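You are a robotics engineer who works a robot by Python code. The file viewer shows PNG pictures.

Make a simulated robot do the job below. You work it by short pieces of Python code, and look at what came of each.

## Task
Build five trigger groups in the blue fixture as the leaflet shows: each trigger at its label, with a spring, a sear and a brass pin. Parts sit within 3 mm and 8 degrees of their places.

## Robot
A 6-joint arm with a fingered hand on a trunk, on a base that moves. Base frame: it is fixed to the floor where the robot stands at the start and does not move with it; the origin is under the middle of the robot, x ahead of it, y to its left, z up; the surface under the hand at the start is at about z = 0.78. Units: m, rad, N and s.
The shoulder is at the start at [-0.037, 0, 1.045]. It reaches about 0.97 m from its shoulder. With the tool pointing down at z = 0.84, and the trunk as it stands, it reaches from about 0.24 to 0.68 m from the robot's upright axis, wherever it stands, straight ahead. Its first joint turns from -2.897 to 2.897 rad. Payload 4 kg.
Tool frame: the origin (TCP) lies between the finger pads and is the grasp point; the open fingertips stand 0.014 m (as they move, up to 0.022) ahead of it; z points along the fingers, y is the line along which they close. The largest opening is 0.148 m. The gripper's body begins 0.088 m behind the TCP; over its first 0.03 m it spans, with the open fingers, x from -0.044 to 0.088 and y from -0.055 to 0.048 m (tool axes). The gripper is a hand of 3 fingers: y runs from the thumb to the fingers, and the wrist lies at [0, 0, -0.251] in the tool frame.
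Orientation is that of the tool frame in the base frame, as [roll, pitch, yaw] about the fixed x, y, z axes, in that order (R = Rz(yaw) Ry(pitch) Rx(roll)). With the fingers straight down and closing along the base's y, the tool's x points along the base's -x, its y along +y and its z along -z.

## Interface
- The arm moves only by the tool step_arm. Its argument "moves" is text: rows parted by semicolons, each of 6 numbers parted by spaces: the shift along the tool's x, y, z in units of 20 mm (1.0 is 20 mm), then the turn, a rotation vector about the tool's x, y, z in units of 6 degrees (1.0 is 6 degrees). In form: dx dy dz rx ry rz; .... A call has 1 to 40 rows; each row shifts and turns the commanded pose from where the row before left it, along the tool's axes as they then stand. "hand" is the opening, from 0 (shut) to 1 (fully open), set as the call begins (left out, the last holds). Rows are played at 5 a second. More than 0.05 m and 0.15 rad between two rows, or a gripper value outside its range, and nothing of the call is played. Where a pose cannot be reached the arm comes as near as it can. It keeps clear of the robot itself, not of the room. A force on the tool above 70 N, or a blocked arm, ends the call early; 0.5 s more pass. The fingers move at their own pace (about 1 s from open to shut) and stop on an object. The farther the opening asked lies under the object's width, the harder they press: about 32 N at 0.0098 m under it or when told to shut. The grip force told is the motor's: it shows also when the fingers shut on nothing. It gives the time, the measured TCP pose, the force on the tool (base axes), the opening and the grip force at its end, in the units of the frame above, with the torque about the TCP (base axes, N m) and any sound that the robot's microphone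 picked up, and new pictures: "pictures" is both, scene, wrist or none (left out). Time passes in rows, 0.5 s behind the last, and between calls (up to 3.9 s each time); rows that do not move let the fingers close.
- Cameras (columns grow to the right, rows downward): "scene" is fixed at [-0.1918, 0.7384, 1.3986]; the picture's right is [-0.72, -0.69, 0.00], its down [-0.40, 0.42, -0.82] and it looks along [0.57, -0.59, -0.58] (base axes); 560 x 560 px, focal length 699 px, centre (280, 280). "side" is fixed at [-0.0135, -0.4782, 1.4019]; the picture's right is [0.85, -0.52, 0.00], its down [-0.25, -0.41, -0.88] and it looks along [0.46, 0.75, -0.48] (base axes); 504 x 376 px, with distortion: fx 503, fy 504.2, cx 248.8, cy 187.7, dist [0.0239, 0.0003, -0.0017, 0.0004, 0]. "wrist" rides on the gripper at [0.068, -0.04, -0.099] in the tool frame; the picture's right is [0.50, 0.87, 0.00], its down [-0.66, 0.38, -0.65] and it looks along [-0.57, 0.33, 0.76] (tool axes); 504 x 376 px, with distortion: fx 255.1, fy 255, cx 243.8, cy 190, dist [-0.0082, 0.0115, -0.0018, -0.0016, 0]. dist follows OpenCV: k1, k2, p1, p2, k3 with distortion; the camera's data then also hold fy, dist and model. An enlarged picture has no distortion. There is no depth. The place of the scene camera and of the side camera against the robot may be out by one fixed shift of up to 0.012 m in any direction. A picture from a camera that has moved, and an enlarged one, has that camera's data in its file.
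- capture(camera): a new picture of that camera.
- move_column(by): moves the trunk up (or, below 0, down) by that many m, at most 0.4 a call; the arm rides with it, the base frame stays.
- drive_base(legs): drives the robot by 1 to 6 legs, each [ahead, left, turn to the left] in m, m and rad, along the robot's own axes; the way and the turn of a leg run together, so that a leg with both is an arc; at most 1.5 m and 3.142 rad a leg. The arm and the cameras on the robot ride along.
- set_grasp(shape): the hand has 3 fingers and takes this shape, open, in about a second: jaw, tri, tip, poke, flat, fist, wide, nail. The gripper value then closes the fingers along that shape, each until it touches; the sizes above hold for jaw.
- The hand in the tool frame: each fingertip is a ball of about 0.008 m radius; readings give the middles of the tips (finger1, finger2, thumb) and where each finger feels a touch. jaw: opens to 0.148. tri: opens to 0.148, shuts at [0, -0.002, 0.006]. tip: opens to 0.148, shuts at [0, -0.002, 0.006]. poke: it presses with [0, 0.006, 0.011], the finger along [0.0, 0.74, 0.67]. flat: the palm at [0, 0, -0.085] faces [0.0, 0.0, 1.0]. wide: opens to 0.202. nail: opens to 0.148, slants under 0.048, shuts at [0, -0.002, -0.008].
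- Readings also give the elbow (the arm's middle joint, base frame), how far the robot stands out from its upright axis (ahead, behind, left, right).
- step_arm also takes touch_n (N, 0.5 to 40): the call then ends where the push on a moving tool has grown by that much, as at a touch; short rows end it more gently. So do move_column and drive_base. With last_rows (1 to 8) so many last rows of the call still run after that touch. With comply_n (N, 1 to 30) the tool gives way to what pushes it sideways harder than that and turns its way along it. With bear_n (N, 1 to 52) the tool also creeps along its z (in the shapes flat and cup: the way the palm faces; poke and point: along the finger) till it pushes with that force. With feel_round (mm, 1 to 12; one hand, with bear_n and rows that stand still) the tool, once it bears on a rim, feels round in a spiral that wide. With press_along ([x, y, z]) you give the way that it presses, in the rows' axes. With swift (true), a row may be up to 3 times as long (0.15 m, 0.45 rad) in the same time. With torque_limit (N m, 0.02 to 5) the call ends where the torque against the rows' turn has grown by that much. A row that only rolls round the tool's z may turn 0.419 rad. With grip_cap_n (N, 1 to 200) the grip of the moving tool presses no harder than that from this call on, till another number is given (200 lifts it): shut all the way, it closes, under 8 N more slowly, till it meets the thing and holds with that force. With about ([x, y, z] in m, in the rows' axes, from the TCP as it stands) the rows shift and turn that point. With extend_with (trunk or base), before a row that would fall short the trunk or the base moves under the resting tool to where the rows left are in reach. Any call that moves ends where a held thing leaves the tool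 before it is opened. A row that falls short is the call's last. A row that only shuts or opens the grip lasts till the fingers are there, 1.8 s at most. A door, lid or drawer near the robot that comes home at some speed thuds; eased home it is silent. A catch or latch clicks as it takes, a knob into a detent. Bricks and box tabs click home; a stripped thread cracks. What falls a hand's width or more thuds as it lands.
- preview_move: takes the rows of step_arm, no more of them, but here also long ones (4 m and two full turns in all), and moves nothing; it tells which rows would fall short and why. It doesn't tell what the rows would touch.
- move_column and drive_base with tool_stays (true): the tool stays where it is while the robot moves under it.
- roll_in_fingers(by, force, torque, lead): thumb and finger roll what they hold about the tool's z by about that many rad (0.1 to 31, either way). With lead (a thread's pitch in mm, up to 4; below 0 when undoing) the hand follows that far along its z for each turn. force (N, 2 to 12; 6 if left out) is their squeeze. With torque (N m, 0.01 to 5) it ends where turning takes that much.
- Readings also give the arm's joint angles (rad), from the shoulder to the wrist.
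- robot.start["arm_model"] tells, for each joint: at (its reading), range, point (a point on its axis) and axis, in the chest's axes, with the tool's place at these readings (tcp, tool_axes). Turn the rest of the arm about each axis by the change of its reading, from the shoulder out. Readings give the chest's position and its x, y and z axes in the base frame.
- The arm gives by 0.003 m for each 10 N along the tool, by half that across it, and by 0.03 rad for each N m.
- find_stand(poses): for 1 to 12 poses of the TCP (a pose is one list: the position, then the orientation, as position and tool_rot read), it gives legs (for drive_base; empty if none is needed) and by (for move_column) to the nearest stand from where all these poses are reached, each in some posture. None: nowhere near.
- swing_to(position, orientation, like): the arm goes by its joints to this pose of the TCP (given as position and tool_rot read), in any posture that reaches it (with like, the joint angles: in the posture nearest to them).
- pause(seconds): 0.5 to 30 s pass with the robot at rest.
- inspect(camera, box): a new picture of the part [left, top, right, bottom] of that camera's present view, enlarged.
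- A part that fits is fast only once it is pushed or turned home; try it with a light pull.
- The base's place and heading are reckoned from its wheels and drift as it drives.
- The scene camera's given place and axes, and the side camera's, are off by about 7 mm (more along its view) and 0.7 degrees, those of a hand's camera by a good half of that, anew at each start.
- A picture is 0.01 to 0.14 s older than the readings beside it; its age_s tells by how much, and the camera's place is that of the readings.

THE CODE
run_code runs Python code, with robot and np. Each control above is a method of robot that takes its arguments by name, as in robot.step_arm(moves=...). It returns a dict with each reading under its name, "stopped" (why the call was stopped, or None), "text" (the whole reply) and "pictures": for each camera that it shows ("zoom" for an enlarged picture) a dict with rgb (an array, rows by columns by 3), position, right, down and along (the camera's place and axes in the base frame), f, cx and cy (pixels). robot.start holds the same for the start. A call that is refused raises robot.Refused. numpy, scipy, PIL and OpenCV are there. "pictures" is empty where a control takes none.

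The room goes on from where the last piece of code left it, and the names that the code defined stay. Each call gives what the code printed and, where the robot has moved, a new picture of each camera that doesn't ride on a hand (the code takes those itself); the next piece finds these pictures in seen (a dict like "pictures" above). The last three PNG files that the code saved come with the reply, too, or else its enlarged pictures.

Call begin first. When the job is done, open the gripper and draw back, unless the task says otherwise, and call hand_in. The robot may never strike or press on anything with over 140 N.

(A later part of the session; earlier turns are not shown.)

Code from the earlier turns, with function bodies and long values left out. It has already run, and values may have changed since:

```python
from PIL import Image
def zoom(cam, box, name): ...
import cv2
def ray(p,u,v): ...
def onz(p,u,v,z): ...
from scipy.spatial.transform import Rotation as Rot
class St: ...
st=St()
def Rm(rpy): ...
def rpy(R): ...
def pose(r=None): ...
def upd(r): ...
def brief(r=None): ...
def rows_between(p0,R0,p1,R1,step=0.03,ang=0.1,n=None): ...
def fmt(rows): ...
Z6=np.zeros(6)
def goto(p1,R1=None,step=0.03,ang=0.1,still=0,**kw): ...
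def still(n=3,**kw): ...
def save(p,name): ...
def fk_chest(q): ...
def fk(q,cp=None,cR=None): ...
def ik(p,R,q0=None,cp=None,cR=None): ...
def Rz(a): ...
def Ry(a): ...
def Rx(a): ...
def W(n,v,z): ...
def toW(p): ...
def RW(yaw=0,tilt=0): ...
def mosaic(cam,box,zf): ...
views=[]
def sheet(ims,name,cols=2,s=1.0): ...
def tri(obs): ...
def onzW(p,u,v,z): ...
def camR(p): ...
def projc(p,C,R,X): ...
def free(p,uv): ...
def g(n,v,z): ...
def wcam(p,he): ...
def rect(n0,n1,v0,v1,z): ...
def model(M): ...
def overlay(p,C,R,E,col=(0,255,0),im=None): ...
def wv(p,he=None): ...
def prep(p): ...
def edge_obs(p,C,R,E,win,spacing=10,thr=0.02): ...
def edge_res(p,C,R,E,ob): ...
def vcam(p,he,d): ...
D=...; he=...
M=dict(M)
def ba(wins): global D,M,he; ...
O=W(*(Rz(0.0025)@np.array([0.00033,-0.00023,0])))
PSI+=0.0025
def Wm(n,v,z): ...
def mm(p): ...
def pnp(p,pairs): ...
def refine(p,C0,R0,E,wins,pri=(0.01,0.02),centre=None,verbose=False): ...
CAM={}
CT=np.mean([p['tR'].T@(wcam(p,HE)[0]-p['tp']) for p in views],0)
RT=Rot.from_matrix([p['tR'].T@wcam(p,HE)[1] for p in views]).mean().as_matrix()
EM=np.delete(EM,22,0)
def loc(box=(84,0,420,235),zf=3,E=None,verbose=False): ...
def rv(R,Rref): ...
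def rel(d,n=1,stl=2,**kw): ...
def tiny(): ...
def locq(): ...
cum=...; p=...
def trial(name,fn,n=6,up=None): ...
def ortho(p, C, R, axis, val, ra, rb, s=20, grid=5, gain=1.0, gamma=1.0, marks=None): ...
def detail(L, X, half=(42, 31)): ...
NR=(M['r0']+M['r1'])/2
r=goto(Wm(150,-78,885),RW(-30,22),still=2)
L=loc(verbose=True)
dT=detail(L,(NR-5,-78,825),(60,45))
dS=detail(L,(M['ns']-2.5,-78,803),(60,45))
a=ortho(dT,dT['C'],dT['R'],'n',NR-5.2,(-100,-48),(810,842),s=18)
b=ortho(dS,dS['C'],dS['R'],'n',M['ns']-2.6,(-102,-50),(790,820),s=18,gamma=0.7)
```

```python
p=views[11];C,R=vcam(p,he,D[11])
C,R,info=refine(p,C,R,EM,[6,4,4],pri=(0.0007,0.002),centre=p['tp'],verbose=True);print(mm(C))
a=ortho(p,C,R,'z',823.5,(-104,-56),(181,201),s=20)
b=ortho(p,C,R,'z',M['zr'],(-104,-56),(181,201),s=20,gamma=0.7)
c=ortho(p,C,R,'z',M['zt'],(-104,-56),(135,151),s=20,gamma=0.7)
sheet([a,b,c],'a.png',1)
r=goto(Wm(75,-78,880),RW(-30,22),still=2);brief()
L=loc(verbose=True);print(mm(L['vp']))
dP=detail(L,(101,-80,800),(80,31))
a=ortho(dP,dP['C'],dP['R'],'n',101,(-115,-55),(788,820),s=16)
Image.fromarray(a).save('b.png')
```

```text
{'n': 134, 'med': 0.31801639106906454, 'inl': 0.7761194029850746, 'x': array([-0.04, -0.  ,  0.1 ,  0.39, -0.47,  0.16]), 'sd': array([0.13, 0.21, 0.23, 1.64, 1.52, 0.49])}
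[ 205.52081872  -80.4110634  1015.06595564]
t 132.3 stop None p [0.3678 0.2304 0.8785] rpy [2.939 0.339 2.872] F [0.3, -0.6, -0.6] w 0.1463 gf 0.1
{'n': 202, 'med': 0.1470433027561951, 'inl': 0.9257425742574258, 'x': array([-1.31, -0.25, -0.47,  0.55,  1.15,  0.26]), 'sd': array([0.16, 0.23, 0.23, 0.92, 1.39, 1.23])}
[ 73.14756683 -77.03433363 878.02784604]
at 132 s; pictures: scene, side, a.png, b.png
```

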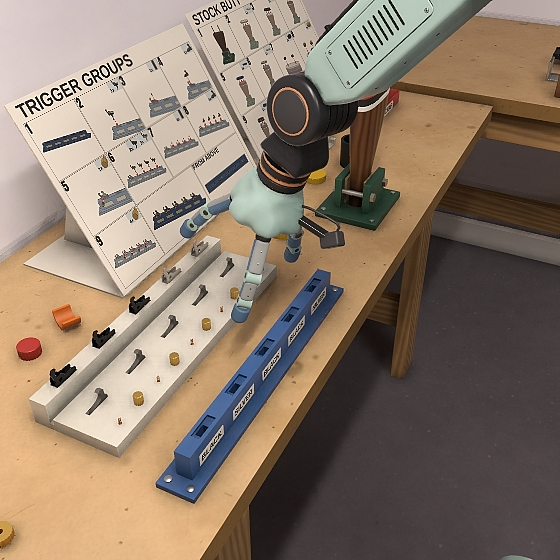

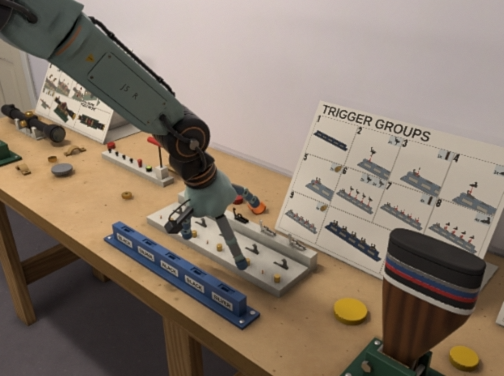

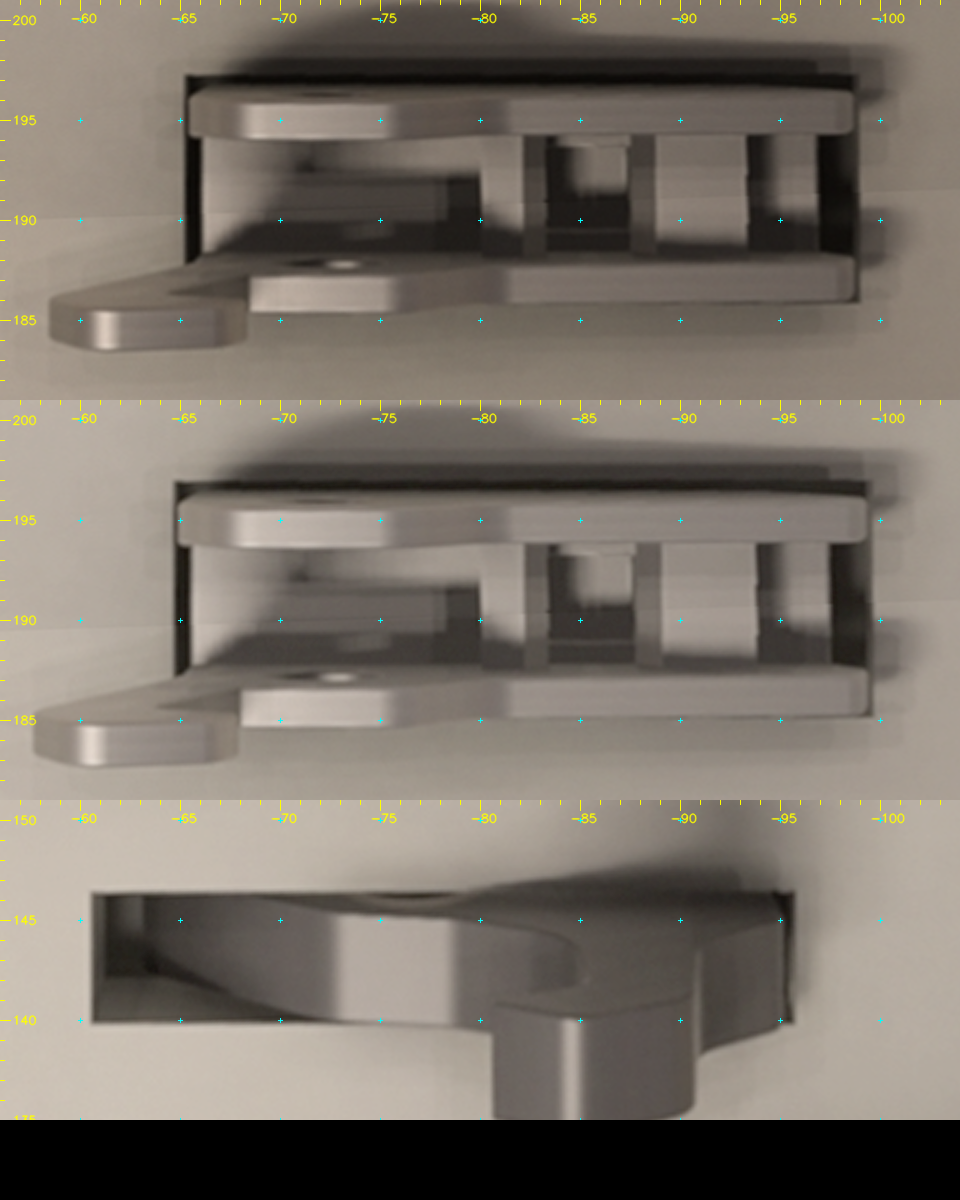

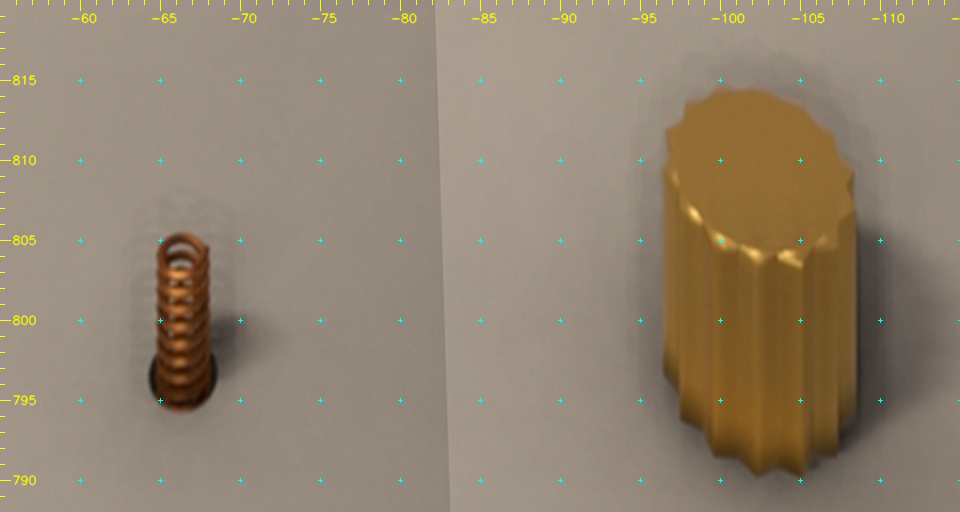

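```python
Cs,Rs=CAM['scene']
goto(Wm(0,0,1050),RW(-63),ang=0.14)
zt_=Rs[:,1];yt_=-Rs[:,0];Rp=np.c_[np.cross(yt_,zt_),yt_,zt_]
pp=Cs+0.48*Rs[:,2]
r=goto(pp,Rp,still=2);brief();print(r['joint angles'])
ims=[]
def prof():
    p=mosaic('scene',[233,238,326,331],6);tp,tR=pose()
    s=12;A=(np.arange(60*s))/s-35;B=np.arange(45*s)/s-25;AA,BB=np.meshgrid(A,B)
    X=tp+(np.stack([0*AA,AA,BB],-1).reshape(-1,3)*1e-3)@tR.T
    uv=projc(p,Cs,Rs,X).reshape(45*s,60*s,2).astype(np.float32);im=cv2.remap(p['rgb'],uv[...,0],uv[...,1],cv2.INTER_CUBIC)
    for y in range(-35,25,5):
        for z in range(-25,20,5): cv2.drawMarker(im,((y+35)*s,(z+25)*s),(255,0,0) if y==0 or z==0 else (0,255,255),cv2.MARKER_CROSS,6,1)
    th=np.array(st.r['fingertips'][2])*1e3;cv2.circle(im,(int((th[1]+35)*s),int((th[2]+25)*s)),8*s,(0,255,0),1)
    return im
for sh,hs in [('tip',(0.17,0.06)),('nail',(0.17,0.06))]:
    upd(robot.set_grasp(shape=sh))
    for h in hs:
        still(4,hand=h);print(sh,h,st.r['width'],st.r['fingertips']);ims.append(prof())
sheet(ims,'a.png',2)
```

```text
t 136.6 stop None p [0.0822 0.4569 1.1094] rpy [-3.141 -0.622  2.324] F [-0.6, -0.5, 0.1] w 0.1463 gf 0.0
[-0.248, 0.054, 0.0, 1.702, 0.576, 1.382, -0.358]
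tip 0.17 0.0237 [[0.0176, 0.0092, 0.0061], [-0.0177, 0.0098, 0.0063], [0.0, -0.0203, 0.0059]]
tip 0.06 0.0081 [[0.0098, 0.0066, 0.0059], [-0.011, 0.0061, 0.0053], [0.0005, -0.0129, 0.0061]]
nail 0.17 0.0241 [[0.0169, 0.0106, -0.008], [-0.0165, 0.0101, -0.0083], [0.0003, -0.0203, -0.008]]
nail 0.06 0.0087 [[0.0105, 0.0062, -0.0092], [-0.0101, 0.0061, -0.0087], [-0.0006, -0.0134, -0.0078]]
at 148 s; pictures: scene, side, a.png
```

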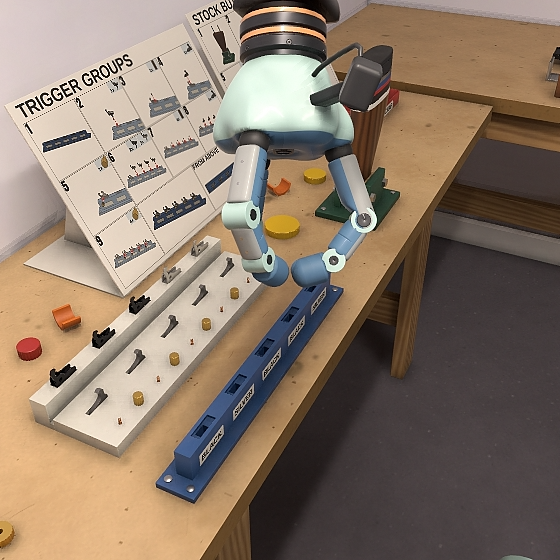

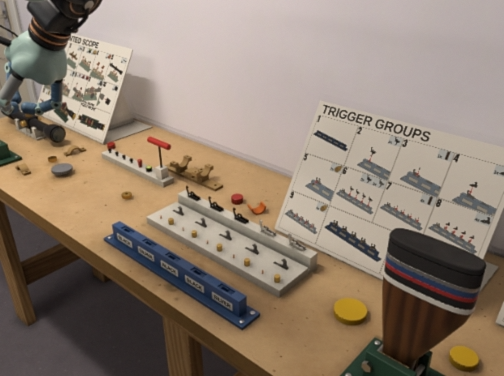

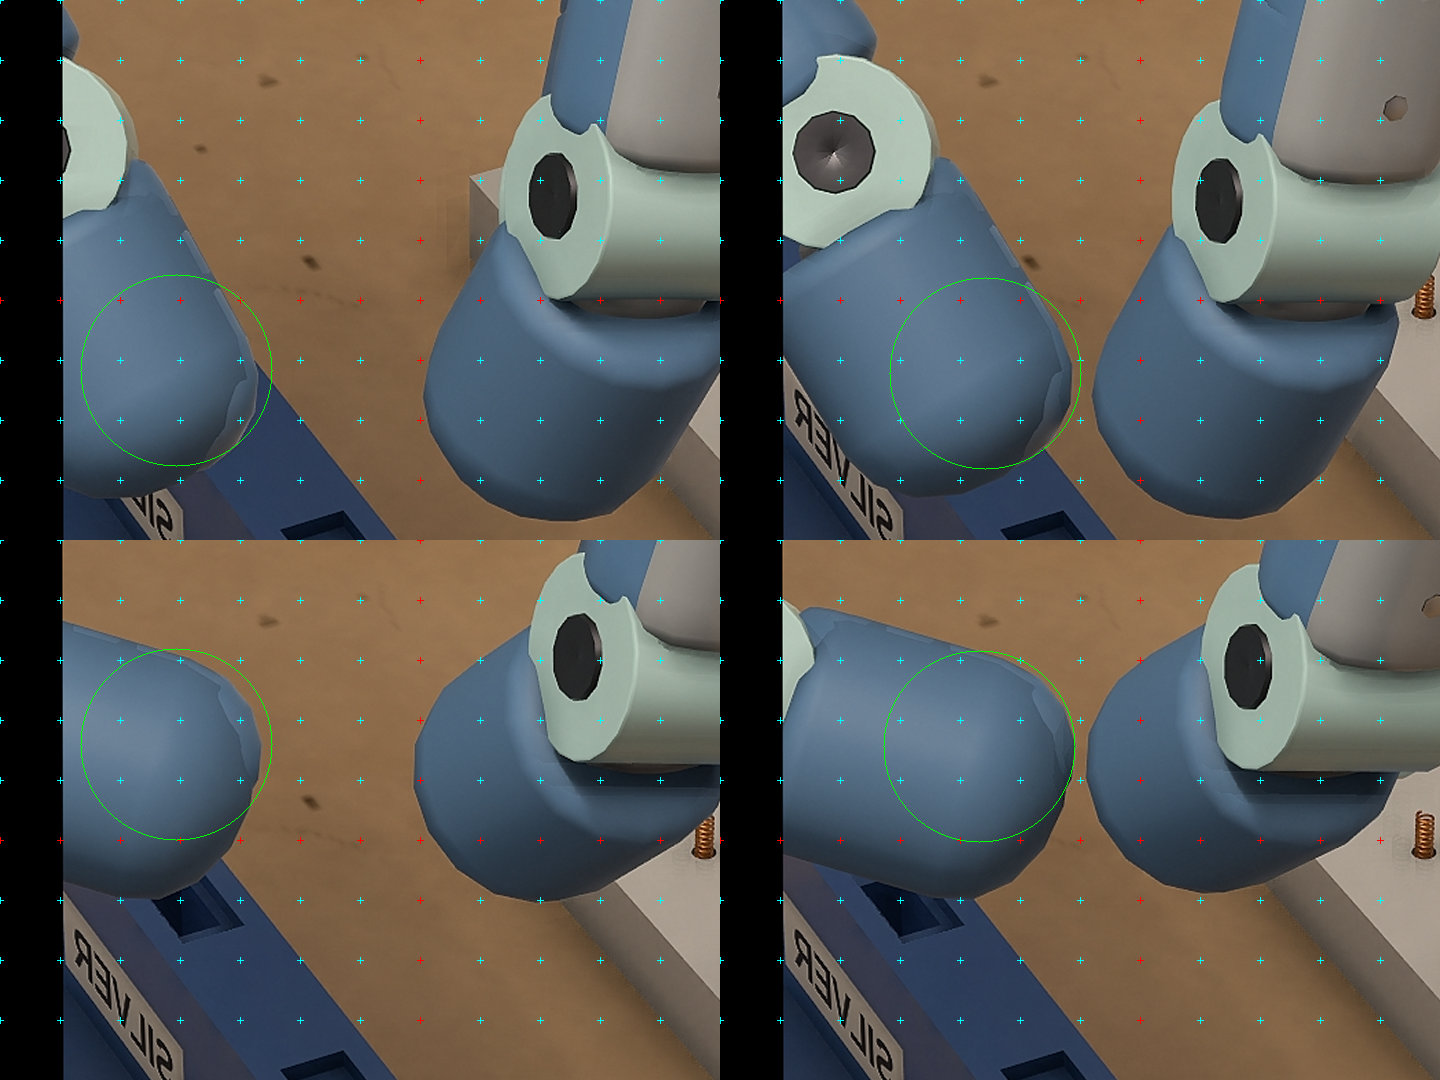

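```python
upd(robot.set_grasp(shape='tip'));still(3,hand=0.25)
goto(Wm(0,144,1000),RW(-30),ang=0.14);goto(Wm(0,144,870),RW(0),still=2);brief();print(st.r['joint angles'])
def fingermask(p):
    # project capsules for the three fingers from their present tips
    im=np.ones(p['rgb'].shape[:2],np.uint8)
    for t in np.array(st.r['fingertips']):
        r=np.hypot(t[0],t[1]);u=np.array([t[0],t[1],0])/max(r,1e-6)
        if r>0.06: ch=[(t+u*0.003,0.013),(u*0.072+[0,0,-0.02],0.014),(u*0.058+[0,0,-0.05],0.014),(u*0.038+[0,0,-0.095],0.015)]
        else: ch=[(t+u*0.003,0.0135),(t+u*0.014+[0,0,-0.016],0.013),(u*(0.036+0.5*r)+[0,0,-0.040],0.014),(u*0.036+[0,0,-0.095],0.015)]
        for (a,ra),(b,rb) in zip(ch[:-1],ch[1:]):
            for s in np.linspace(0,1,10):
                X=a*(1-s)+b*s;Y=(X-CT)@RT
                if Y[2]<0.015: continue
                uv=projc(p,CT,RT,X)[0];cv2.circle(im,(int(uv[0]),int(uv[1])),int((ra*(1-s)+rb*s)*p['f']/Y[2]*np.linalg.norm(Y)/Y[2]**1*0.5+(ra*(1-s)+rb*s)*p['f']/Y[2]*0.5),0,-1)
    return im
_free0=free
def free(p,uv):
    if 'mask' not in p: return _free0(p,uv)
    h,w=p['rgb'].shape[:2]
    ok=(uv[:,0]>14)&(uv[:,0]<w-14)&(uv[:,1]>14)&(uv[:,1]<h-14)
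    return ok&(p['mask'][np.clip(uv[:,1].astype(int),0,h-1),np.clip(uv[:,0].astype(int),0,w-1)]>0)
def loc(box=(10,0,494,300),zf=2,E=None,verbose=False):
    p=mosaic('wrist',box,zf);tp,tR=pose();p['mask']=fingermask(p)
    C,R,info=refine(p,tp+tR@CT,tR@RT,EM if E is None else E,[7,4,3,2],pri=(0.0008,0.002),centre=tp,verbose=verbose)
    p['C'],p['R']=C,R;p['vR']=R@RT.T;p['vp']=C-p['vR']@CT;p['info']=info
    return p
L=loc(verbose=True);im=overlay(L,L['C'],L['R'],EM);im[L['mask']==0]//=2;Image.fromarray(im).save('a.png');print(mm(L['vp']))
def path(ds,stl=1,**kw):
    R=pose()[1];return upd(robot.step_arm(moves=fmt([np.r_[R.T@Rz(PSI)@np.array(d)*1e-3/0.02,0,0,0] for d in ds]+[Z6]*stl),**kw))
cum=np.zeros(3);a=mm(L['vp'])
for d in [(0,0),(0,0),(0.3,0),(0.3,0),(0,0.3),(0,0.3),(-0.3,0),(-0.3,-0.3),(0,-0.3),(0,0)]:
    path([(d[0],d[1],5),(0,0,0),(0,0,-2.5),(0,0,-2.5)]);cum[:2]+=d;L=loc();print(d,(mm(L['vp'])-a-cum).round(2),rv(L['vR'],RW(0)).round(1))
```

```text
t 154.9 stop None p [0.2318 0.4218 0.8715] rpy [ 3.139  0.006 -2.849] F [0.5, -0.1, -0.8] w 0.0382 gf 0.1
[-0.298, 0.464, 0.0, 1.66, -0.072, 0.84, -1.213]
{'n': 153, 'med': 0.13949409614824293, 'inl': 0.934640522875817, 'x': array([-1.07, -0.35,  0.03, -0.1 , -0.13,  0.71]), 'sd': array([0.14, 0.15, 0.3 , 1.35, 1.37, 0.97])}
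[ -1.35088549 145.39799285 871.53386745]
(0, 0) [-0.25  0.89  0.4 ] [ 1.5 -6.9 -2.1]
(0, 0) [-0.1  -0.09  0.51] [ 1.9 -6.4 -2.2]
(0.3, 0) [ 0.16 -0.5   0.84] [ 2.  -6.7 -2.1]
(0.3, 0) [-0.25 -0.43  0.4 ] [ 1.9 -6.6 -2. ]
(0, 0.3) [ 0.23 -0.47  0.78] [ 1.8 -6.5 -2. ]
(0, 0.3) [ 0.5  -0.65  0.56] [ 2.  -7.  -2.2]
(-0.3, 0) [ 0.11 -0.81  0.12] [ 2.  -6.7 -2. ]
(-0.3, -0.3) [0.09 0.54 0.77] [ 1.6 -7.1 -2.2]
(0, -0.3) [0.39 0.06 0.08] [ 1.8 -6.6 -2. ]
(0, 0) [0.74 0.18 0.91] [ 2.2 -6.9 -2. ]
at 166 s; pictures: scene, side, a.png
```

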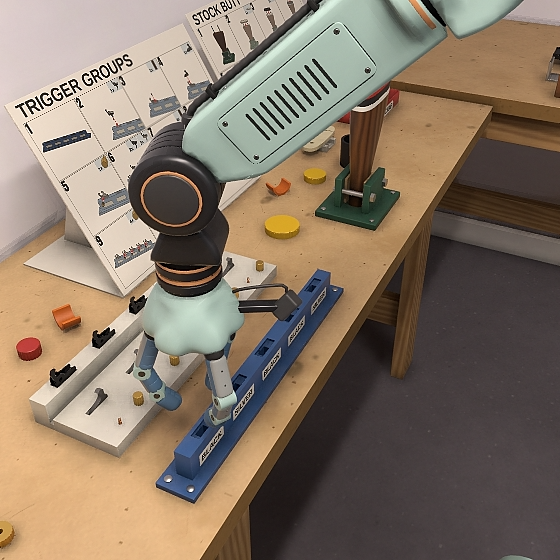

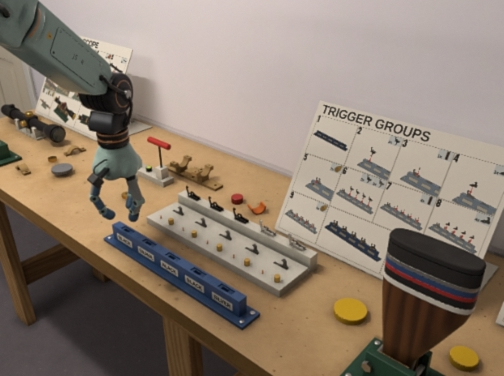

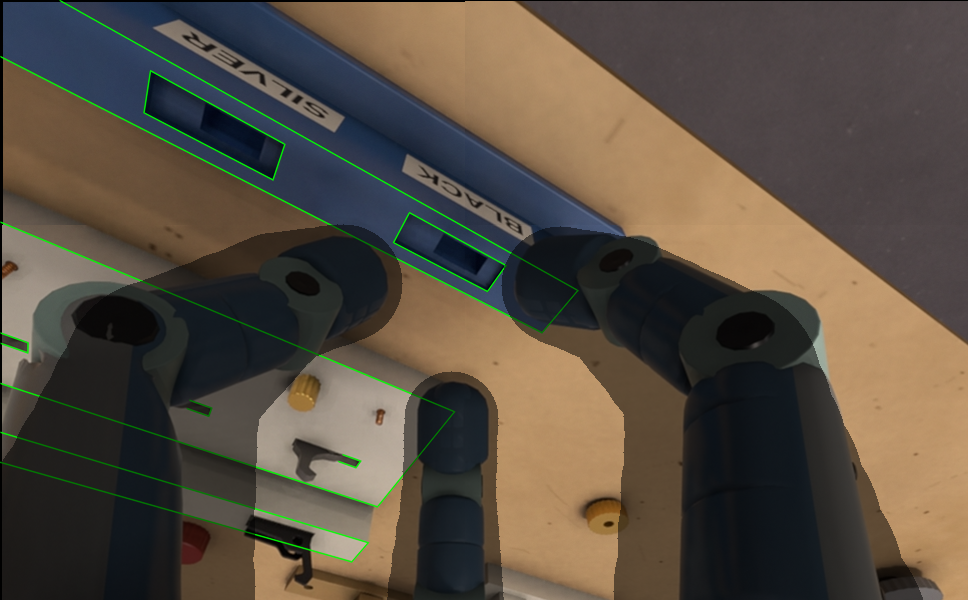

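```python
L=loc();cum=np.zeros(3);a=mm(L['vp'])
for d in [(0.3,0,0),(0.3,0,0),(0.3,0,0),(0,0.3,0),(0,0.3,0),(0,0.3,0),(-0.3,0,0),(-0.3,-0.3,0),(0,-0.3,0),(0,0,-1.5),(0,0,-1.5),(0,0,-1.5),(0,0,4.5),(0,2,0),(0,-2,0),(2,0,0),(-2,0,0)]:
    path([d],stl=0);cum+=d;L=loc();print(d,(mm(L['vp'])-a-cum).round(2),rv(L['vR'],RW(0)).round(1),(mm(pose()[0])-a-cum).round(2))
tiny()
```

```text
(0.3, 0, 0) [-0.51 -0.06  0.05] [ 2. -7. -2.] [ 0.03 -0.35 -0.24]
(0.3, 0, 0) [-0.31 -0.93  0.11] [ 2.  -7.  -2.2] [ 0.94 -0.82 -0.04]
(0.3, 0, 0) [ 0.25 -0.52  0.09] [ 1.8 -6.5 -2.2] [1.37 0.21 0.46]
(0, 0.3, 0) [ 0.25 -0.77  0.12] [ 1.8 -6.6 -2.2] [ 1.37 -0.09  0.46]
(0, 0.3, 0) [ 0.26 -1.06  0.18] [ 1.8 -6.6 -2.2] [ 1.37 -0.39  0.56]
(0, 0.3, 0) [-0.11 -0.59 -0.12] [ 2.1 -7.5 -2. ] [ 1.39 -1.32 -0.94]
(-0.3, 0, 0) [ 0.17 -0.55 -0.06] [ 2.1 -7.5 -2. ] [ 1.69 -1.32 -0.84]
(-0.3, -0.3, 0) [-0.48 -0.61  0.28] [ 2.2 -6.8 -2.1] [ 0.26 -1.22  0.56]
(0, -0.3, 0) [-0.49 -0.36  0.25] [ 2.1 -6.8 -2.1] [ 0.35 -0.95  0.46]
(0, 0, -1.5) [-0.52 -0.34 -0.5 ] [ 1.9 -6.6 -2.1] [ 0.03 -0.65 -0.44]
(0, 0, -1.5) [-0.61 -0.33 -0.04] [ 1.6 -6.8 -2.1] [-0.63  0.29 -0.24]
(0, 0, -1.5) [-0.69 -0.37  0.5 ] [ 1.9 -6.2 -2.1] [ 0.03 -0.65  1.36]
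(0, 0, 4.5) [-0.7  -0.39  0.49] [ 2.4 -6.6 -2.1] [ 0.63 -0.72  1.46]
(0, 2, 0) [-0.18 -0.95 -0.02] [ 1.7 -6.6 -2.2] [ 0.56 -0.19  0.16]
(0, -2, 0) [-0.08 -1.17  0.04] [ 2.1 -6.4 -2.3] [ 0.96 -1.03  0.76]
(2, 0, 0) [ 0.19 -1.1  -0.16] [ 1.8 -6.8 -1.9] [-0.16 -0.88 -0.44]
(-2, 0, 0) [-0.19 -1.15 -0.03] [ 2.1 -7.3 -2.1] [ 1.43 -1.18 -0.14]
at 174 s; pictures: scene, side, t.png
```

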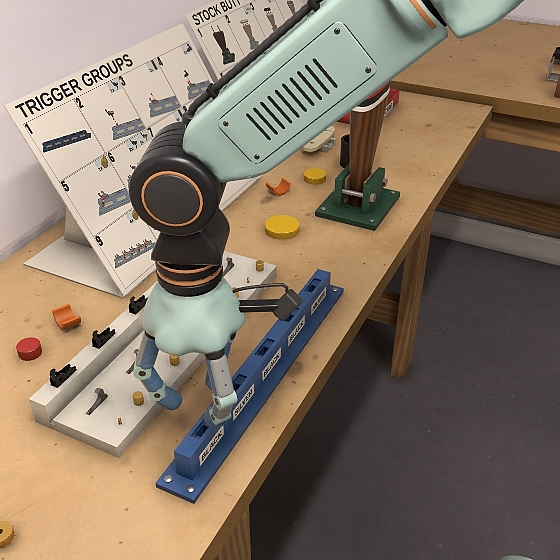

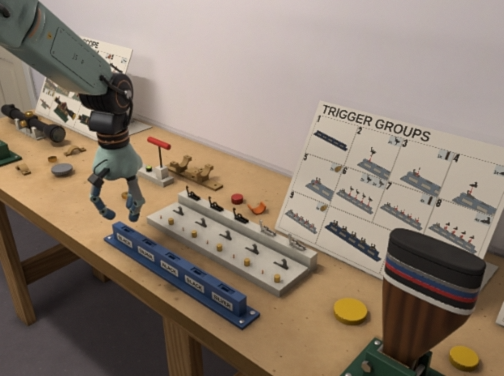

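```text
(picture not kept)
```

```python
st.vR=None
def curR():
    R=pose()[1]
    if st.vR is not None and np.linalg.norm(Rot.from_matrix(R.T@st.vR).as_rotvec())<0.008: return st.vR
    return R
def path(ds,stl=0,rot=None,**kw):
    R=curR();rows=[np.r_[R.T@Rz(PSI)@np.array(d,float)*1e-3/0.02,0,0,0] for d in ds]
    if rot is not None: rows[-1][3:]=R.T@Rz(PSI)@np.array(rot)*1e-3/np.deg2rad(6)
    return upd(robot.step_arm(moves=fmt(rows+[Z6]*stl),**kw))
def vert(dz,step=4,**kw):
    n=max(1,int(np.ceil(abs(dz)/step)));return path([(0,0,dz/n)]*n,**kw)
def here(**kw):
    L=loc(**kw)
    if L['info']['inl']<0.75 or L['info']['n']<50: print('weak loc',L['info'])
    st.vR=L['vR'];st.L=L;return mm(L['vp'])
def servo(T,Rt,tol=0.2,axes=(0,1),jig=(0,0,1.5),maxit=25,meas=None,verbose=False):
    T=np.array(T,float);meas=meas or here;cum=np.zeros(3);res=[];jig=np.array(jig,float)
    for it in range(maxit):
        x=meas();e=T-x;er=-rv(st.vR,Rt)
        if verbose: print(it,e.round(2),er.round(1))
        oth=[a for a in range(3) if a not in axes]
        if np.all(np.abs(e[list(axes)])<tol) and np.all(np.abs(e[oth])<1.0) and np.abs(er).max()<3.5: break
        res.append(x-cum);d=T-np.mean(res[-8:],0)-cum;cum+=d
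        rot=er if np.abs(er).max()>2.5 else None
        if np.linalg.norm(d)>1.2 or rot is not None:
            n=int(np.ceil(np.linalg.norm(d)/20));path([d/n]*n,rot=rot)
            if np.linalg.norm(d)>3 or rot is not None: res=[]
        else: path([jig+d,-jig])
    else: print('servo: not converged')
    print('servo',it,'tries, err',e.round(2),er.round(1));return x
still(3,hand=0.06)
goto(Wm(0,50,850),RW(0));x=servo((0,50,848),RW(0),tol=0.4,verbose=True)
r=vert(-15,step=0.5,touch_n=3);brief();print(r['text'])
r=upd(robot.pause(seconds=1));brief();print(here(),r['fingertips'])
zoom('scene',[200,320,295,415],'a.png')
```

```text
0 [ 1.72  0.06 -1.48] [-2.2 -1.3  1.1]
1 [-0.73  0.31 -0.52] [-0.2 -1.2  2.7]
2 [-0.19 -0.45 -0.57] [-0.4 -1.  -5.6]
3 [ 0.93  0.07 -0.57] [-0.8 -0.5 -0.1]
4 [-0.16 -0.57 -0.46] [ 0.2 -1.2  2.7]
5 [-0.21 -0.42  1.07] [-0.2 -0.5  2.4]
6 [0.77 0.02 0.36] [-0.1 -0.7  2.4]
7 [-0.13 -0.45 -0.83] [-0.1 -0.8  2.4]
8 [-0.53  0.55 -0.16] [-0.7 -0.   0.9]
9 [ 0.41  1.05 -0.22] [-0.7  0.1  0.9]
10 [-0.57  0.49  0.75] [-0.2 -0.9  2.1]
11 [-0.55  0.63  0.19] [-0.5  0.2  2.1]
12 [-0.11 -0.19  0.27] [-0.5  0.5  2.1]
servo 12 tries, err [-0.11 -0.19  0.27] [-0.5  0.5  2.1]
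t 189.5 stop stopped in row 25: the force on the tool changed by as much as was asked; the commanded pose now lies on the row's line, as far along as the tool got p [0.2607 0.3317 0.8396] rpy [-3.141  0.    -2.848] F [0.3, 0.2, 2.7] w 0.0073 gf 0.0
clock: 189.5
position: [0.2607, 0.3317, 0.8396]
tool_rot: [-3.141, 0.0, -2.848]
force: [0.3, 0.2, 2.7]
torque: [-0.02, 0.03, 0.01]
width: 0.0073
gripper_force: 0.0
shape: tip
fingertips: [[0.0112, 0.0064, 0.0062], [-0.0095, 0.0056, 0.0063], [0.0004, -0.012, 0.0061]]
touch: [[0.0092, 0.006, 0.0159], -, [0.0, -0.0134, 0.0159]]
joint angles: [-0.113, 0.475, 0.0, 1.744, -0.031, 0.745, -1.417]
elbow: [0.0265, 0.2197, 1.3168]
joints allow a turn about the tool's z of: [4.363, -1.571]
trunk travel left (down, up): [-0.196, 0.121]
robot x, y, heading: [-0.1773, 0.1304, 0.309]
stands out: [0.532, 0.31, 0.335, 0.26]
chest position: [-0.2423, 0.1104, 1.0504]
chest axes: [[0.9367, 0.3003, -0.1801], [-0.3053, 0.9522, 0.0], [0.1715, 0.055, 0.9837]]
stopped in row 25: the force on the tool changed by as much as was asked; the commanded pose now lies on the row's line, as far along as the tool got
t 190.5 stop None p [0.2596 0.3303 0.8385] rpy [ 3.141 -0.001 -2.849] F [-0.3, 0.4, 0.6] w 0.0113 gf 0.1
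[  0.36000159  50.38787218 838.75604088] [[0.0106, 0.0052, 0.0058], [-0.0095, 0.0056, 0.0063], [0.0009, -0.0134, 0.0051]]
at 191 s; pictures: scene, side, a.png
```

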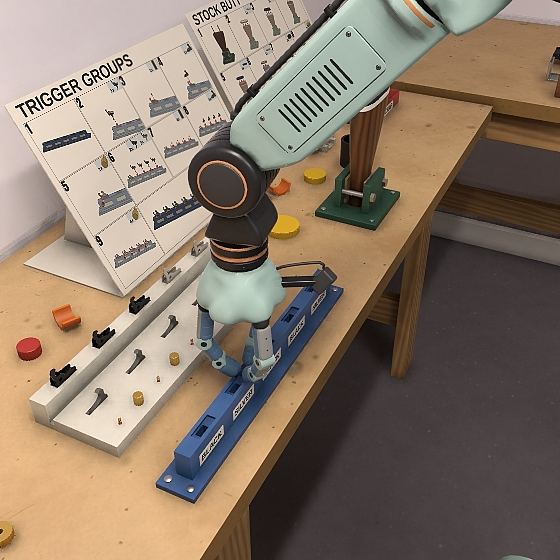

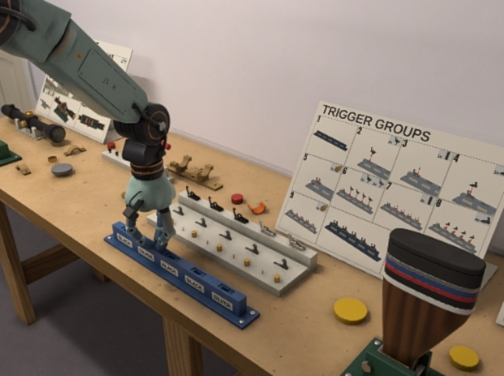

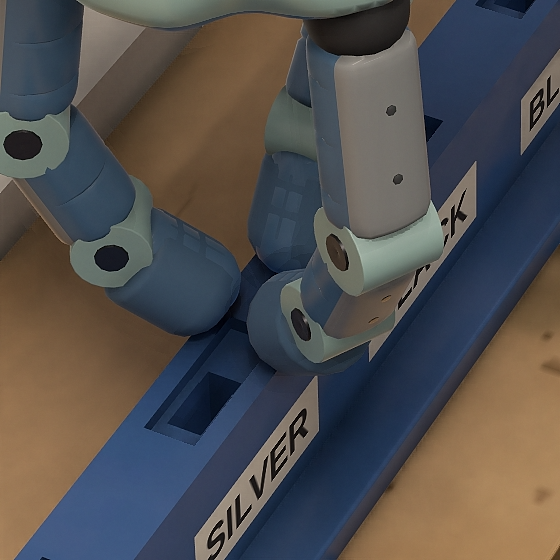

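```python
vert(50,step=10)
print(mm(np.r_[st.r['robot x, y, heading'][:2],0]))
for z in (833,885): print(ik(Wm(198,146,z),RW(-90)))
r=upd(robot.move_column(by=-0.04));print(r['text'])
for z in (833,885): print(ik(Wm(198,146,z),RW(-90)),ik(Wm(198,-158,z),RW(-90)))
print(ik(Wm(0,0,840),RW(0)))
tiny()
```

```text
[-476.21922353  -14.92227512    0.        ]
(array([-0.21100364,  1.23907502,  0.        ,  0.21070589, -0.03794183,  1.49626476,  0.22606208]), np.float64(0.004684618309248156))
(array([-0.21383005,  1.16770892,  0.        ,  0.2106907 , -0.03843294,  1.55647235,  0.22613405]), np.float64(0.007569547929714996))
clock: 193.2
position: [0.2597, 0.33, 0.8495]
tool_rot: [3.141, -0.001, -2.849]
force: [0.2, -0.3, -0.3]
torque: [0.0, 0.0, 0.04]
width: 0.0089
gripper_force: 0.0
shape: tip
fingertips: [[0.0106, 0.0052, 0.0058], [-0.0095, 0.0056, 0.0063], [-0.0003, -0.0121, 0.0066]]
joint angles: [-0.115, 0.384, 0.0, 1.719, -0.03, 0.845, -1.419]
elbow: [0.0012, 0.2108, 1.2986]
trunk travel left (down, up): [-0.156, 0.161]
robot x, y, heading: [-0.1773, 0.1304, 0.309]
stands out: [0.532, 0.315, 0.335, 0.26]
chest position: [-0.2435, 0.1101, 1.0136]
chest axes: [[0.9342, 0.2995, -0.1936], [-0.3053, 0.9523, 0.0], [0.1843, 0.0591, 0.9811]]
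(array([-0.21328299,  1.17475839,  0.        ,  0.21067864, -0.04115949,  1.53677661,  0.22586711]), np.float64(0.007391158508764009)) (array([ 0.222889  ,  1.17482219,  0.        ,  0.2107809 ,  0.04285417,  1.54579799, -0.2027393 ]), np.float64(0.005140840191778206))
(array([-0.21641928,  1.10363811,  0.        ,  0.21072973, -0.04192793,  1.59030283,  0.22597842]), np.float64(0.011926977003635746)) (array([ 0.22617371,  1.10358183,  0.        ,  0.21069778,  0.04365801,  1.59952083, -0.20285338]), np.float64(0.009691499604521434))
(array([-0.01283311,  0.38889171,  0.        ,  1.73986178, -0.00343832,  0.81802406, -1.53962204]), np.float64(1.630238376410269e-14))
at 193 s; pictures: scene, side, t.png
```

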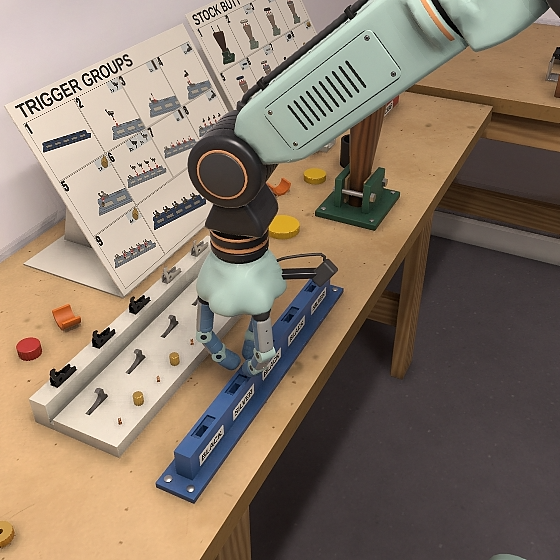

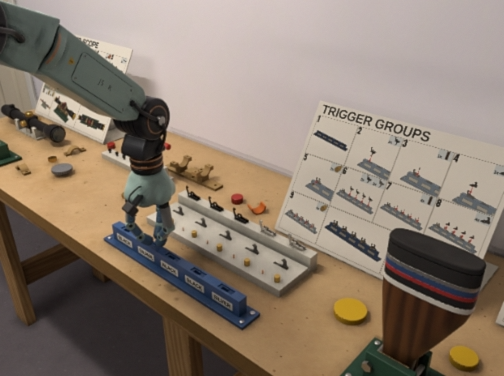

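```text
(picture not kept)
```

```python
vert(40,step=10);upd(robot.move_column(by=0.04));brief()
st.Rc=np.eye(3);st.tc=np.zeros(3)
def pose(r=None):
    r=r or st.r
    return st.Rc@np.array(r['position'],float)+st.tc,st.Rc@Rm(r['tool_rot'])
def ikW(p,R,q0=None): return ik(st.Rc.T@(p-st.tc),st.Rc.T@R,q0)
def rereg(spots=((10,70,890),(10,-70,890),(10,0,890)),yaw=-30):
    A=[];B=[];dR=[]
    for k,s in enumerate(spots):
        goto(Wm(*s),RW(yaw),ang=0.14)
        p=mosaic('wrist',(10,0,494,300),2);tp,tR=pose();p['mask']=fingermask(p)
        best=None
        for dn in ((0,-4,4) if k==0 else (0,)):
            for dv in ((0,-4,4) if k==0 else (0,)):
                C,R,info=refine(p,tp+tR@CT+Rz(PSI)@np.array([dn,dv,0])*1e-3,tR@RT,EM,[12,8,5,3,2],pri=(0.005,0.005),centre=tp)
                if best is None or info['n']*info['inl']>best[2]['n']*best[2]['inl']: best=(C,R,info)
        C,R,info=best;vR=R@RT.T;vp=C-vR@CT;print(info['n'],round(info['inl'],2),(mm(vp)-mm(tp)).round(2),rv(vR,tR).round(1))
        A.append(np.array(st.r['position']));B.append(vp);dR.append(Rot.from_matrix(vR@Rm(st.r['tool_rot']).T).as_rotvec()[2])
        st.Rc=Rz(np.mean(dR));st.tc=np.mean(B,0)-st.Rc@np.mean(A,0)
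    print('yaw',np.mean(dR),'t',st.tc)
r=upd(robot.drive_base(legs=[[0.042,0.006,0]]));brief();print(r['robot x, y, heading'])
still(3,hand=0.5);rereg()
for z in (833,885): print(ikW(Wm(198,146,z),RW(-90)),ikW(Wm(198,-158,z),RW(-90)))
tiny()
```

```text
t 195.4 stop None p [0.26   0.3306 0.9278] rpy [ 3.141 -0.001 -2.849] F [-0.2, 0.3, -0.8] w 0.0089 gf 0.0
t 196.6 stop None p [0.3016 0.3495 0.9287] rpy [ 3.141 -0.002 -2.849] F [0.3, 0.0, 0.4] w 0.0089 gf 0.1
[-0.1386, 0.1503, 0.309]
242 0.98 [-0.21  0.69  0.05] [ 0.3 -0.3 -0.6]
267 0.97 [ 0.29 -0.83 -0.52] [ 1.3 -0.1  0.2]
259 0.98 [-0.99  0.21 -1.92] [ 0.  -1.1  0.5]
yaw -0.00036654016470987974 t [-0.00062928  0.00030084 -0.00084569]
(array([-0.21655336,  0.93254962,  0.        ,  0.83589627, -0.04196436,  1.19597332,  0.24437847]), np.float64(1.1142297557760237e-08)) (array([ 0.24172964,  0.92851206,  0.        ,  0.84605775,  0.04633947,  1.19085345, -0.23919583]), np.float64(4.1319079457516875e-08))
(array([-0.219623  ,  0.8802884 ,  0.        ,  0.78877151, -0.04114407,  1.29539959,  0.24323232]), np.float64(4.022822053082778e-08)) (array([ 0.24512569,  0.87580425,  0.        ,  0.79963262,  0.04540532,  1.29003604, -0.23792795]), np.float64(3.4915573414941395e-12))
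at 202 s; pictures: scene, side, t.png
```

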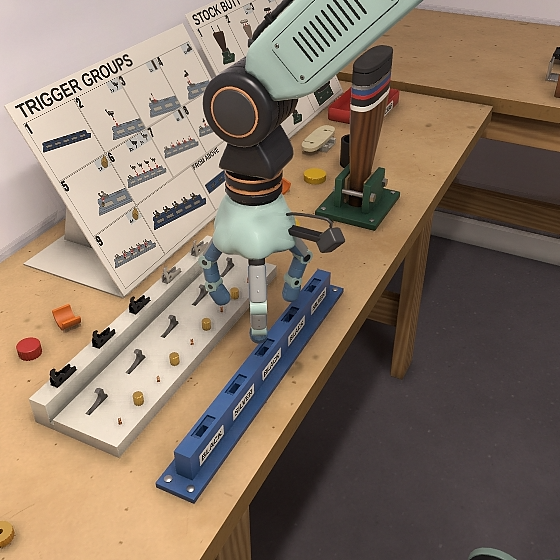

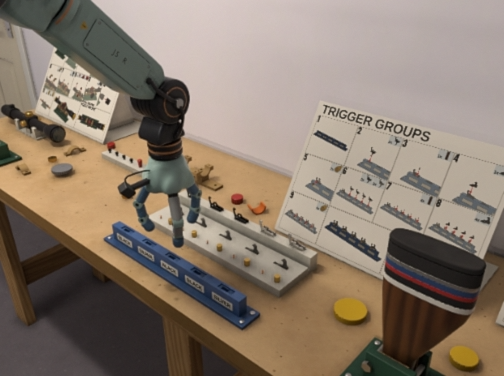

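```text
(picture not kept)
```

```python
VT=[145.9-76*i for i in range(5)];VP=[144-72*i for i in range(5)]
def fix(cam,X,half=None,zf=6):
    C,R=CAM[cam];f0,cx0,cy0,Wd,Hd={'scene':(699,280,280,560,560),'side':(503,248.8,187.7,504,376)}[cam]
    uv=projc(dict(f=f0,cx=cx0,cy=cy0),C,R,Wm(*X))[0];hw,hh=half or (Wd/zf/2,Hd/zf/2)
    p=mosaic(cam,[uv[0]-hw,uv[1]-hh,uv[0]+hw,uv[1]+hh],zf);p['C'],p['R']=C,R;return p
def crop(p,X,w,h,s=1.0,rot=False):
    uv=projc(p,p['C'],p['R'],Wm(*X))[0];A=np.array([[s,0,w/2-s*uv[0]],[0,s,h/2-s*uv[1]]])
    im=cv2.warpAffine(p['rgb'],A,(w,h),flags=cv2.INTER_CUBIC);return im[::-1,::-1].copy() if rot else im
def tri3(X,name='a.png',s=1.0,size=(420,380),gamma=0.8,L=None):
    a=fix('scene',X);b=fix('side',X);c=detail(L or st.L,X);st.pics=(a,b,c)
    ims=[crop(a,X,*size,1.25*s),crop(b,X,*size,1.9*s),crop(c,X,*size,0.75*s,True)]
    sheet([((i/255.)**gamma*255).astype(np.uint8) for i in ims],name,3)
still(2,hand=0.22)
goto(Wm(197.6,VT[0]+0.5,885),RW(-90),ang=0.14);x=servo((197.6,VT[0]+0.5,868),RW(-90),tol=0.35,maxit=40);print(st.L['info'])
r=vert(836-x[2],step=3,touch_n=4);brief();x=here();print(x,r.get('touch'),r['fingertips'])
tri3((191,VT[0],824))
```

```text
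servo 8 tries, err [ 0.24 -0.11 -0.08] [ 1.5 -0.4 -3.1]
{'n': 113, 'med': 0.10821451755991049, 'inl': 0.9911504424778761, 'x': array([-0.05, -0.25,  1.33, -0.77,  0.84, -0.78]), 'sd': array([0.16, 0.13, 0.28, 1.79, 1.89, 0.86])}
t 212.5 stop None p [0.4217 0.4786 0.8366] rpy [-3.141  0.003  1.869] F [0.3, 0.4, -0.2] w 0.0321 gf 0.1
[197.21892113 146.41173807 837.17638973] None [[0.0211, 0.0123, 0.0059], [-0.0204, 0.0118, 0.0066], [-0.0003, -0.0243, 0.0059]]
at 213 s; pictures: scene, side, a.png
```

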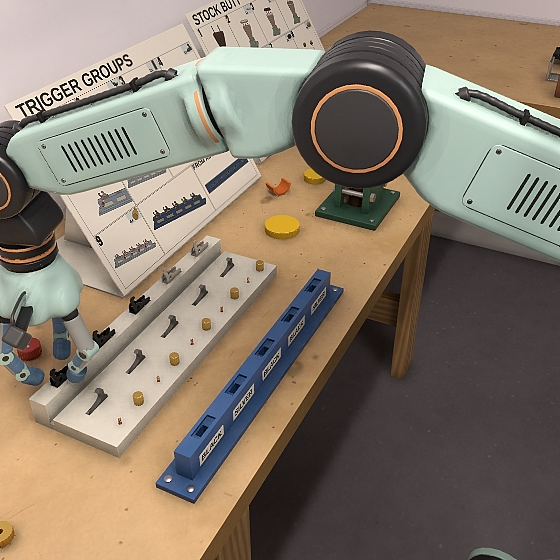

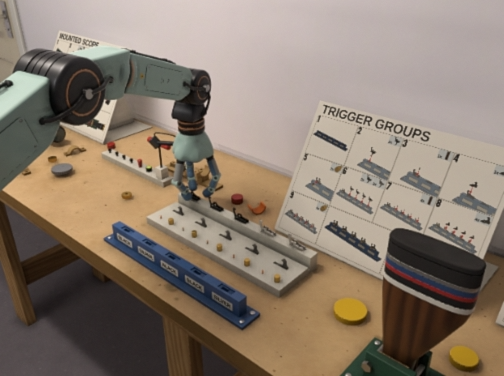

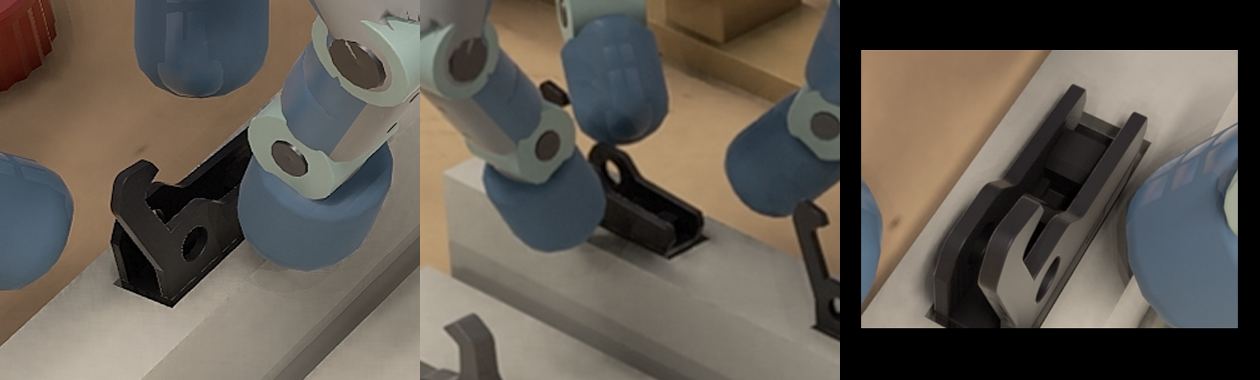

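```python
r=vert(833.2-x[2],step=1,touch_n=4);brief();x=here();print(x,r.get('touch'))
ref0=detail(st.L,(191,VT[0],826),(60,45))
r=still(8,hand=0.0,grip_cap_n=7);brief();print(r['fingertips'],r.get('touch'),r['torque'])
r=still(4);brief();print(r['fingertips'],r.get('touch'))
x=here();print(x)
tri3((191,VT[0],824))
```

```text
t 213.6 stop None p [0.4217 0.4789 0.8341] rpy [-3.141  0.003  1.869] F [-1.2, -0.5, -0.3] w 0.0321 gf 0.1
[197.3417079  146.40815135 832.98299736] None
t 216.0 stop None p [0.4217 0.4786 0.8345] rpy [-3.141  0.003  1.869] F [-0.5, -1.1, 0.2] w 0.0151 gf 7.1
[[0.0084, 0.006, 0.003], [-0.005, 0.0053, 0.0028], [0.0, -0.0162, 0.0052]] [[0.0067, 0.0017, 0.003], [-0.003, 0.0009, 0.0082], [0.0006, -0.0108, 0.0069]] [-0.05, 0.01, 0.03]
t 216.9 stop None p [0.4219 0.4786 0.8319] rpy [-3.141  0.003  1.869] F [-0.5, -1.1, 2.1] w 0.0143 gf 7.1
[[0.0084, 0.006, 0.003], [-0.0048, 0.0053, 0.0037], [0.0, -0.0162, 0.0052]] [[0.0062, 0.0018, 0.0037], [-0.0029, 0.0009, 0.0073], [-0.0006, -0.0112, 0.0066]]
weak loc {'n': 63, 'med': 0.5176829650229375, 'inl': 0.6825396825396826, 'x': array([-0.37,  0.75,  0.73, -0.14,  0.18,  0.92]), 'sd': array([0.22, 0.12, 0.68, 1.93, 1.98, 1.41])}
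[197.64884964 145.79726859 831.78418354]
at 217 s; pictures: scene, side, a.png
```

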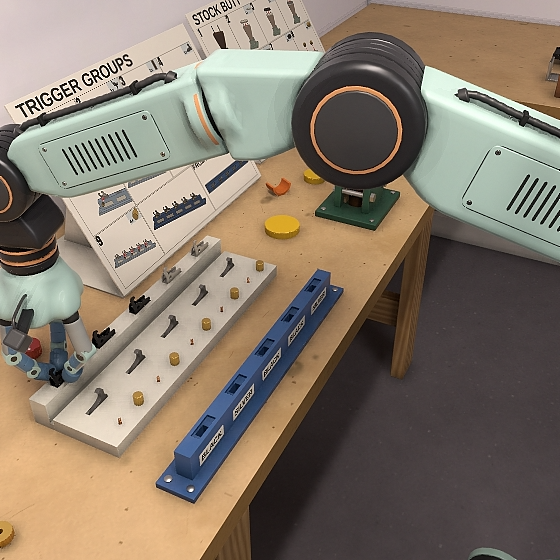

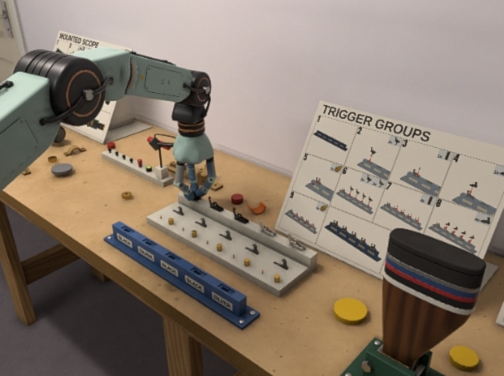

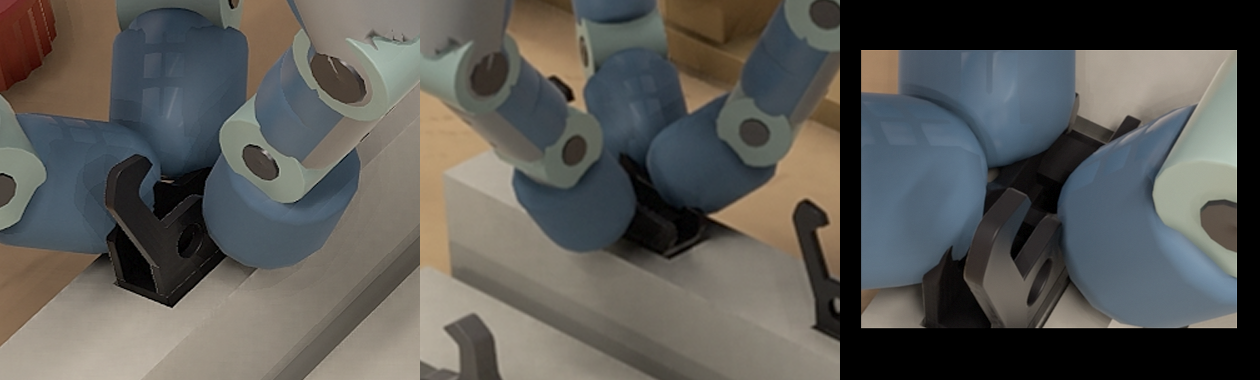

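```python
r=vert(8,step=1,touch_n=6);brief();print(r['fingertips'],r.get('touch'))
x=here();print(x,st.L['info'])
im=overlay(st.L,st.L['C'],st.L['R'],EM);im[st.L['mask']==0]//=2;Image.fromarray(im).save('b.png')
tri3((191,VT[0],828))
```

```text
t 218.9 stop None p [0.421  0.4782 0.8402] rpy [-3.141  0.001  1.869] F [0.1, -0.4, 0.1] w 0.0132 gf 7.3
[[0.0084, 0.0039, 0.003], [-0.0057, 0.003, 0.0039], [0.0001, -0.0126, 0.0037]] [None, None, [-0.0015, -0.0126, 0.0126]]
[197.50055956 146.14685704 840.77005922] {'n': 97, 'med': 0.100383576001662, 'inl': 1.0, 'x': array([ 0.29,  1.44,  1.42, -1.09,  0.48, -0.87]), 'sd': array([0.12, 0.09, 0.24, 1.47, 1.85, 0.79])}
at 219 s; pictures: scene, side, b.png, a.png
```

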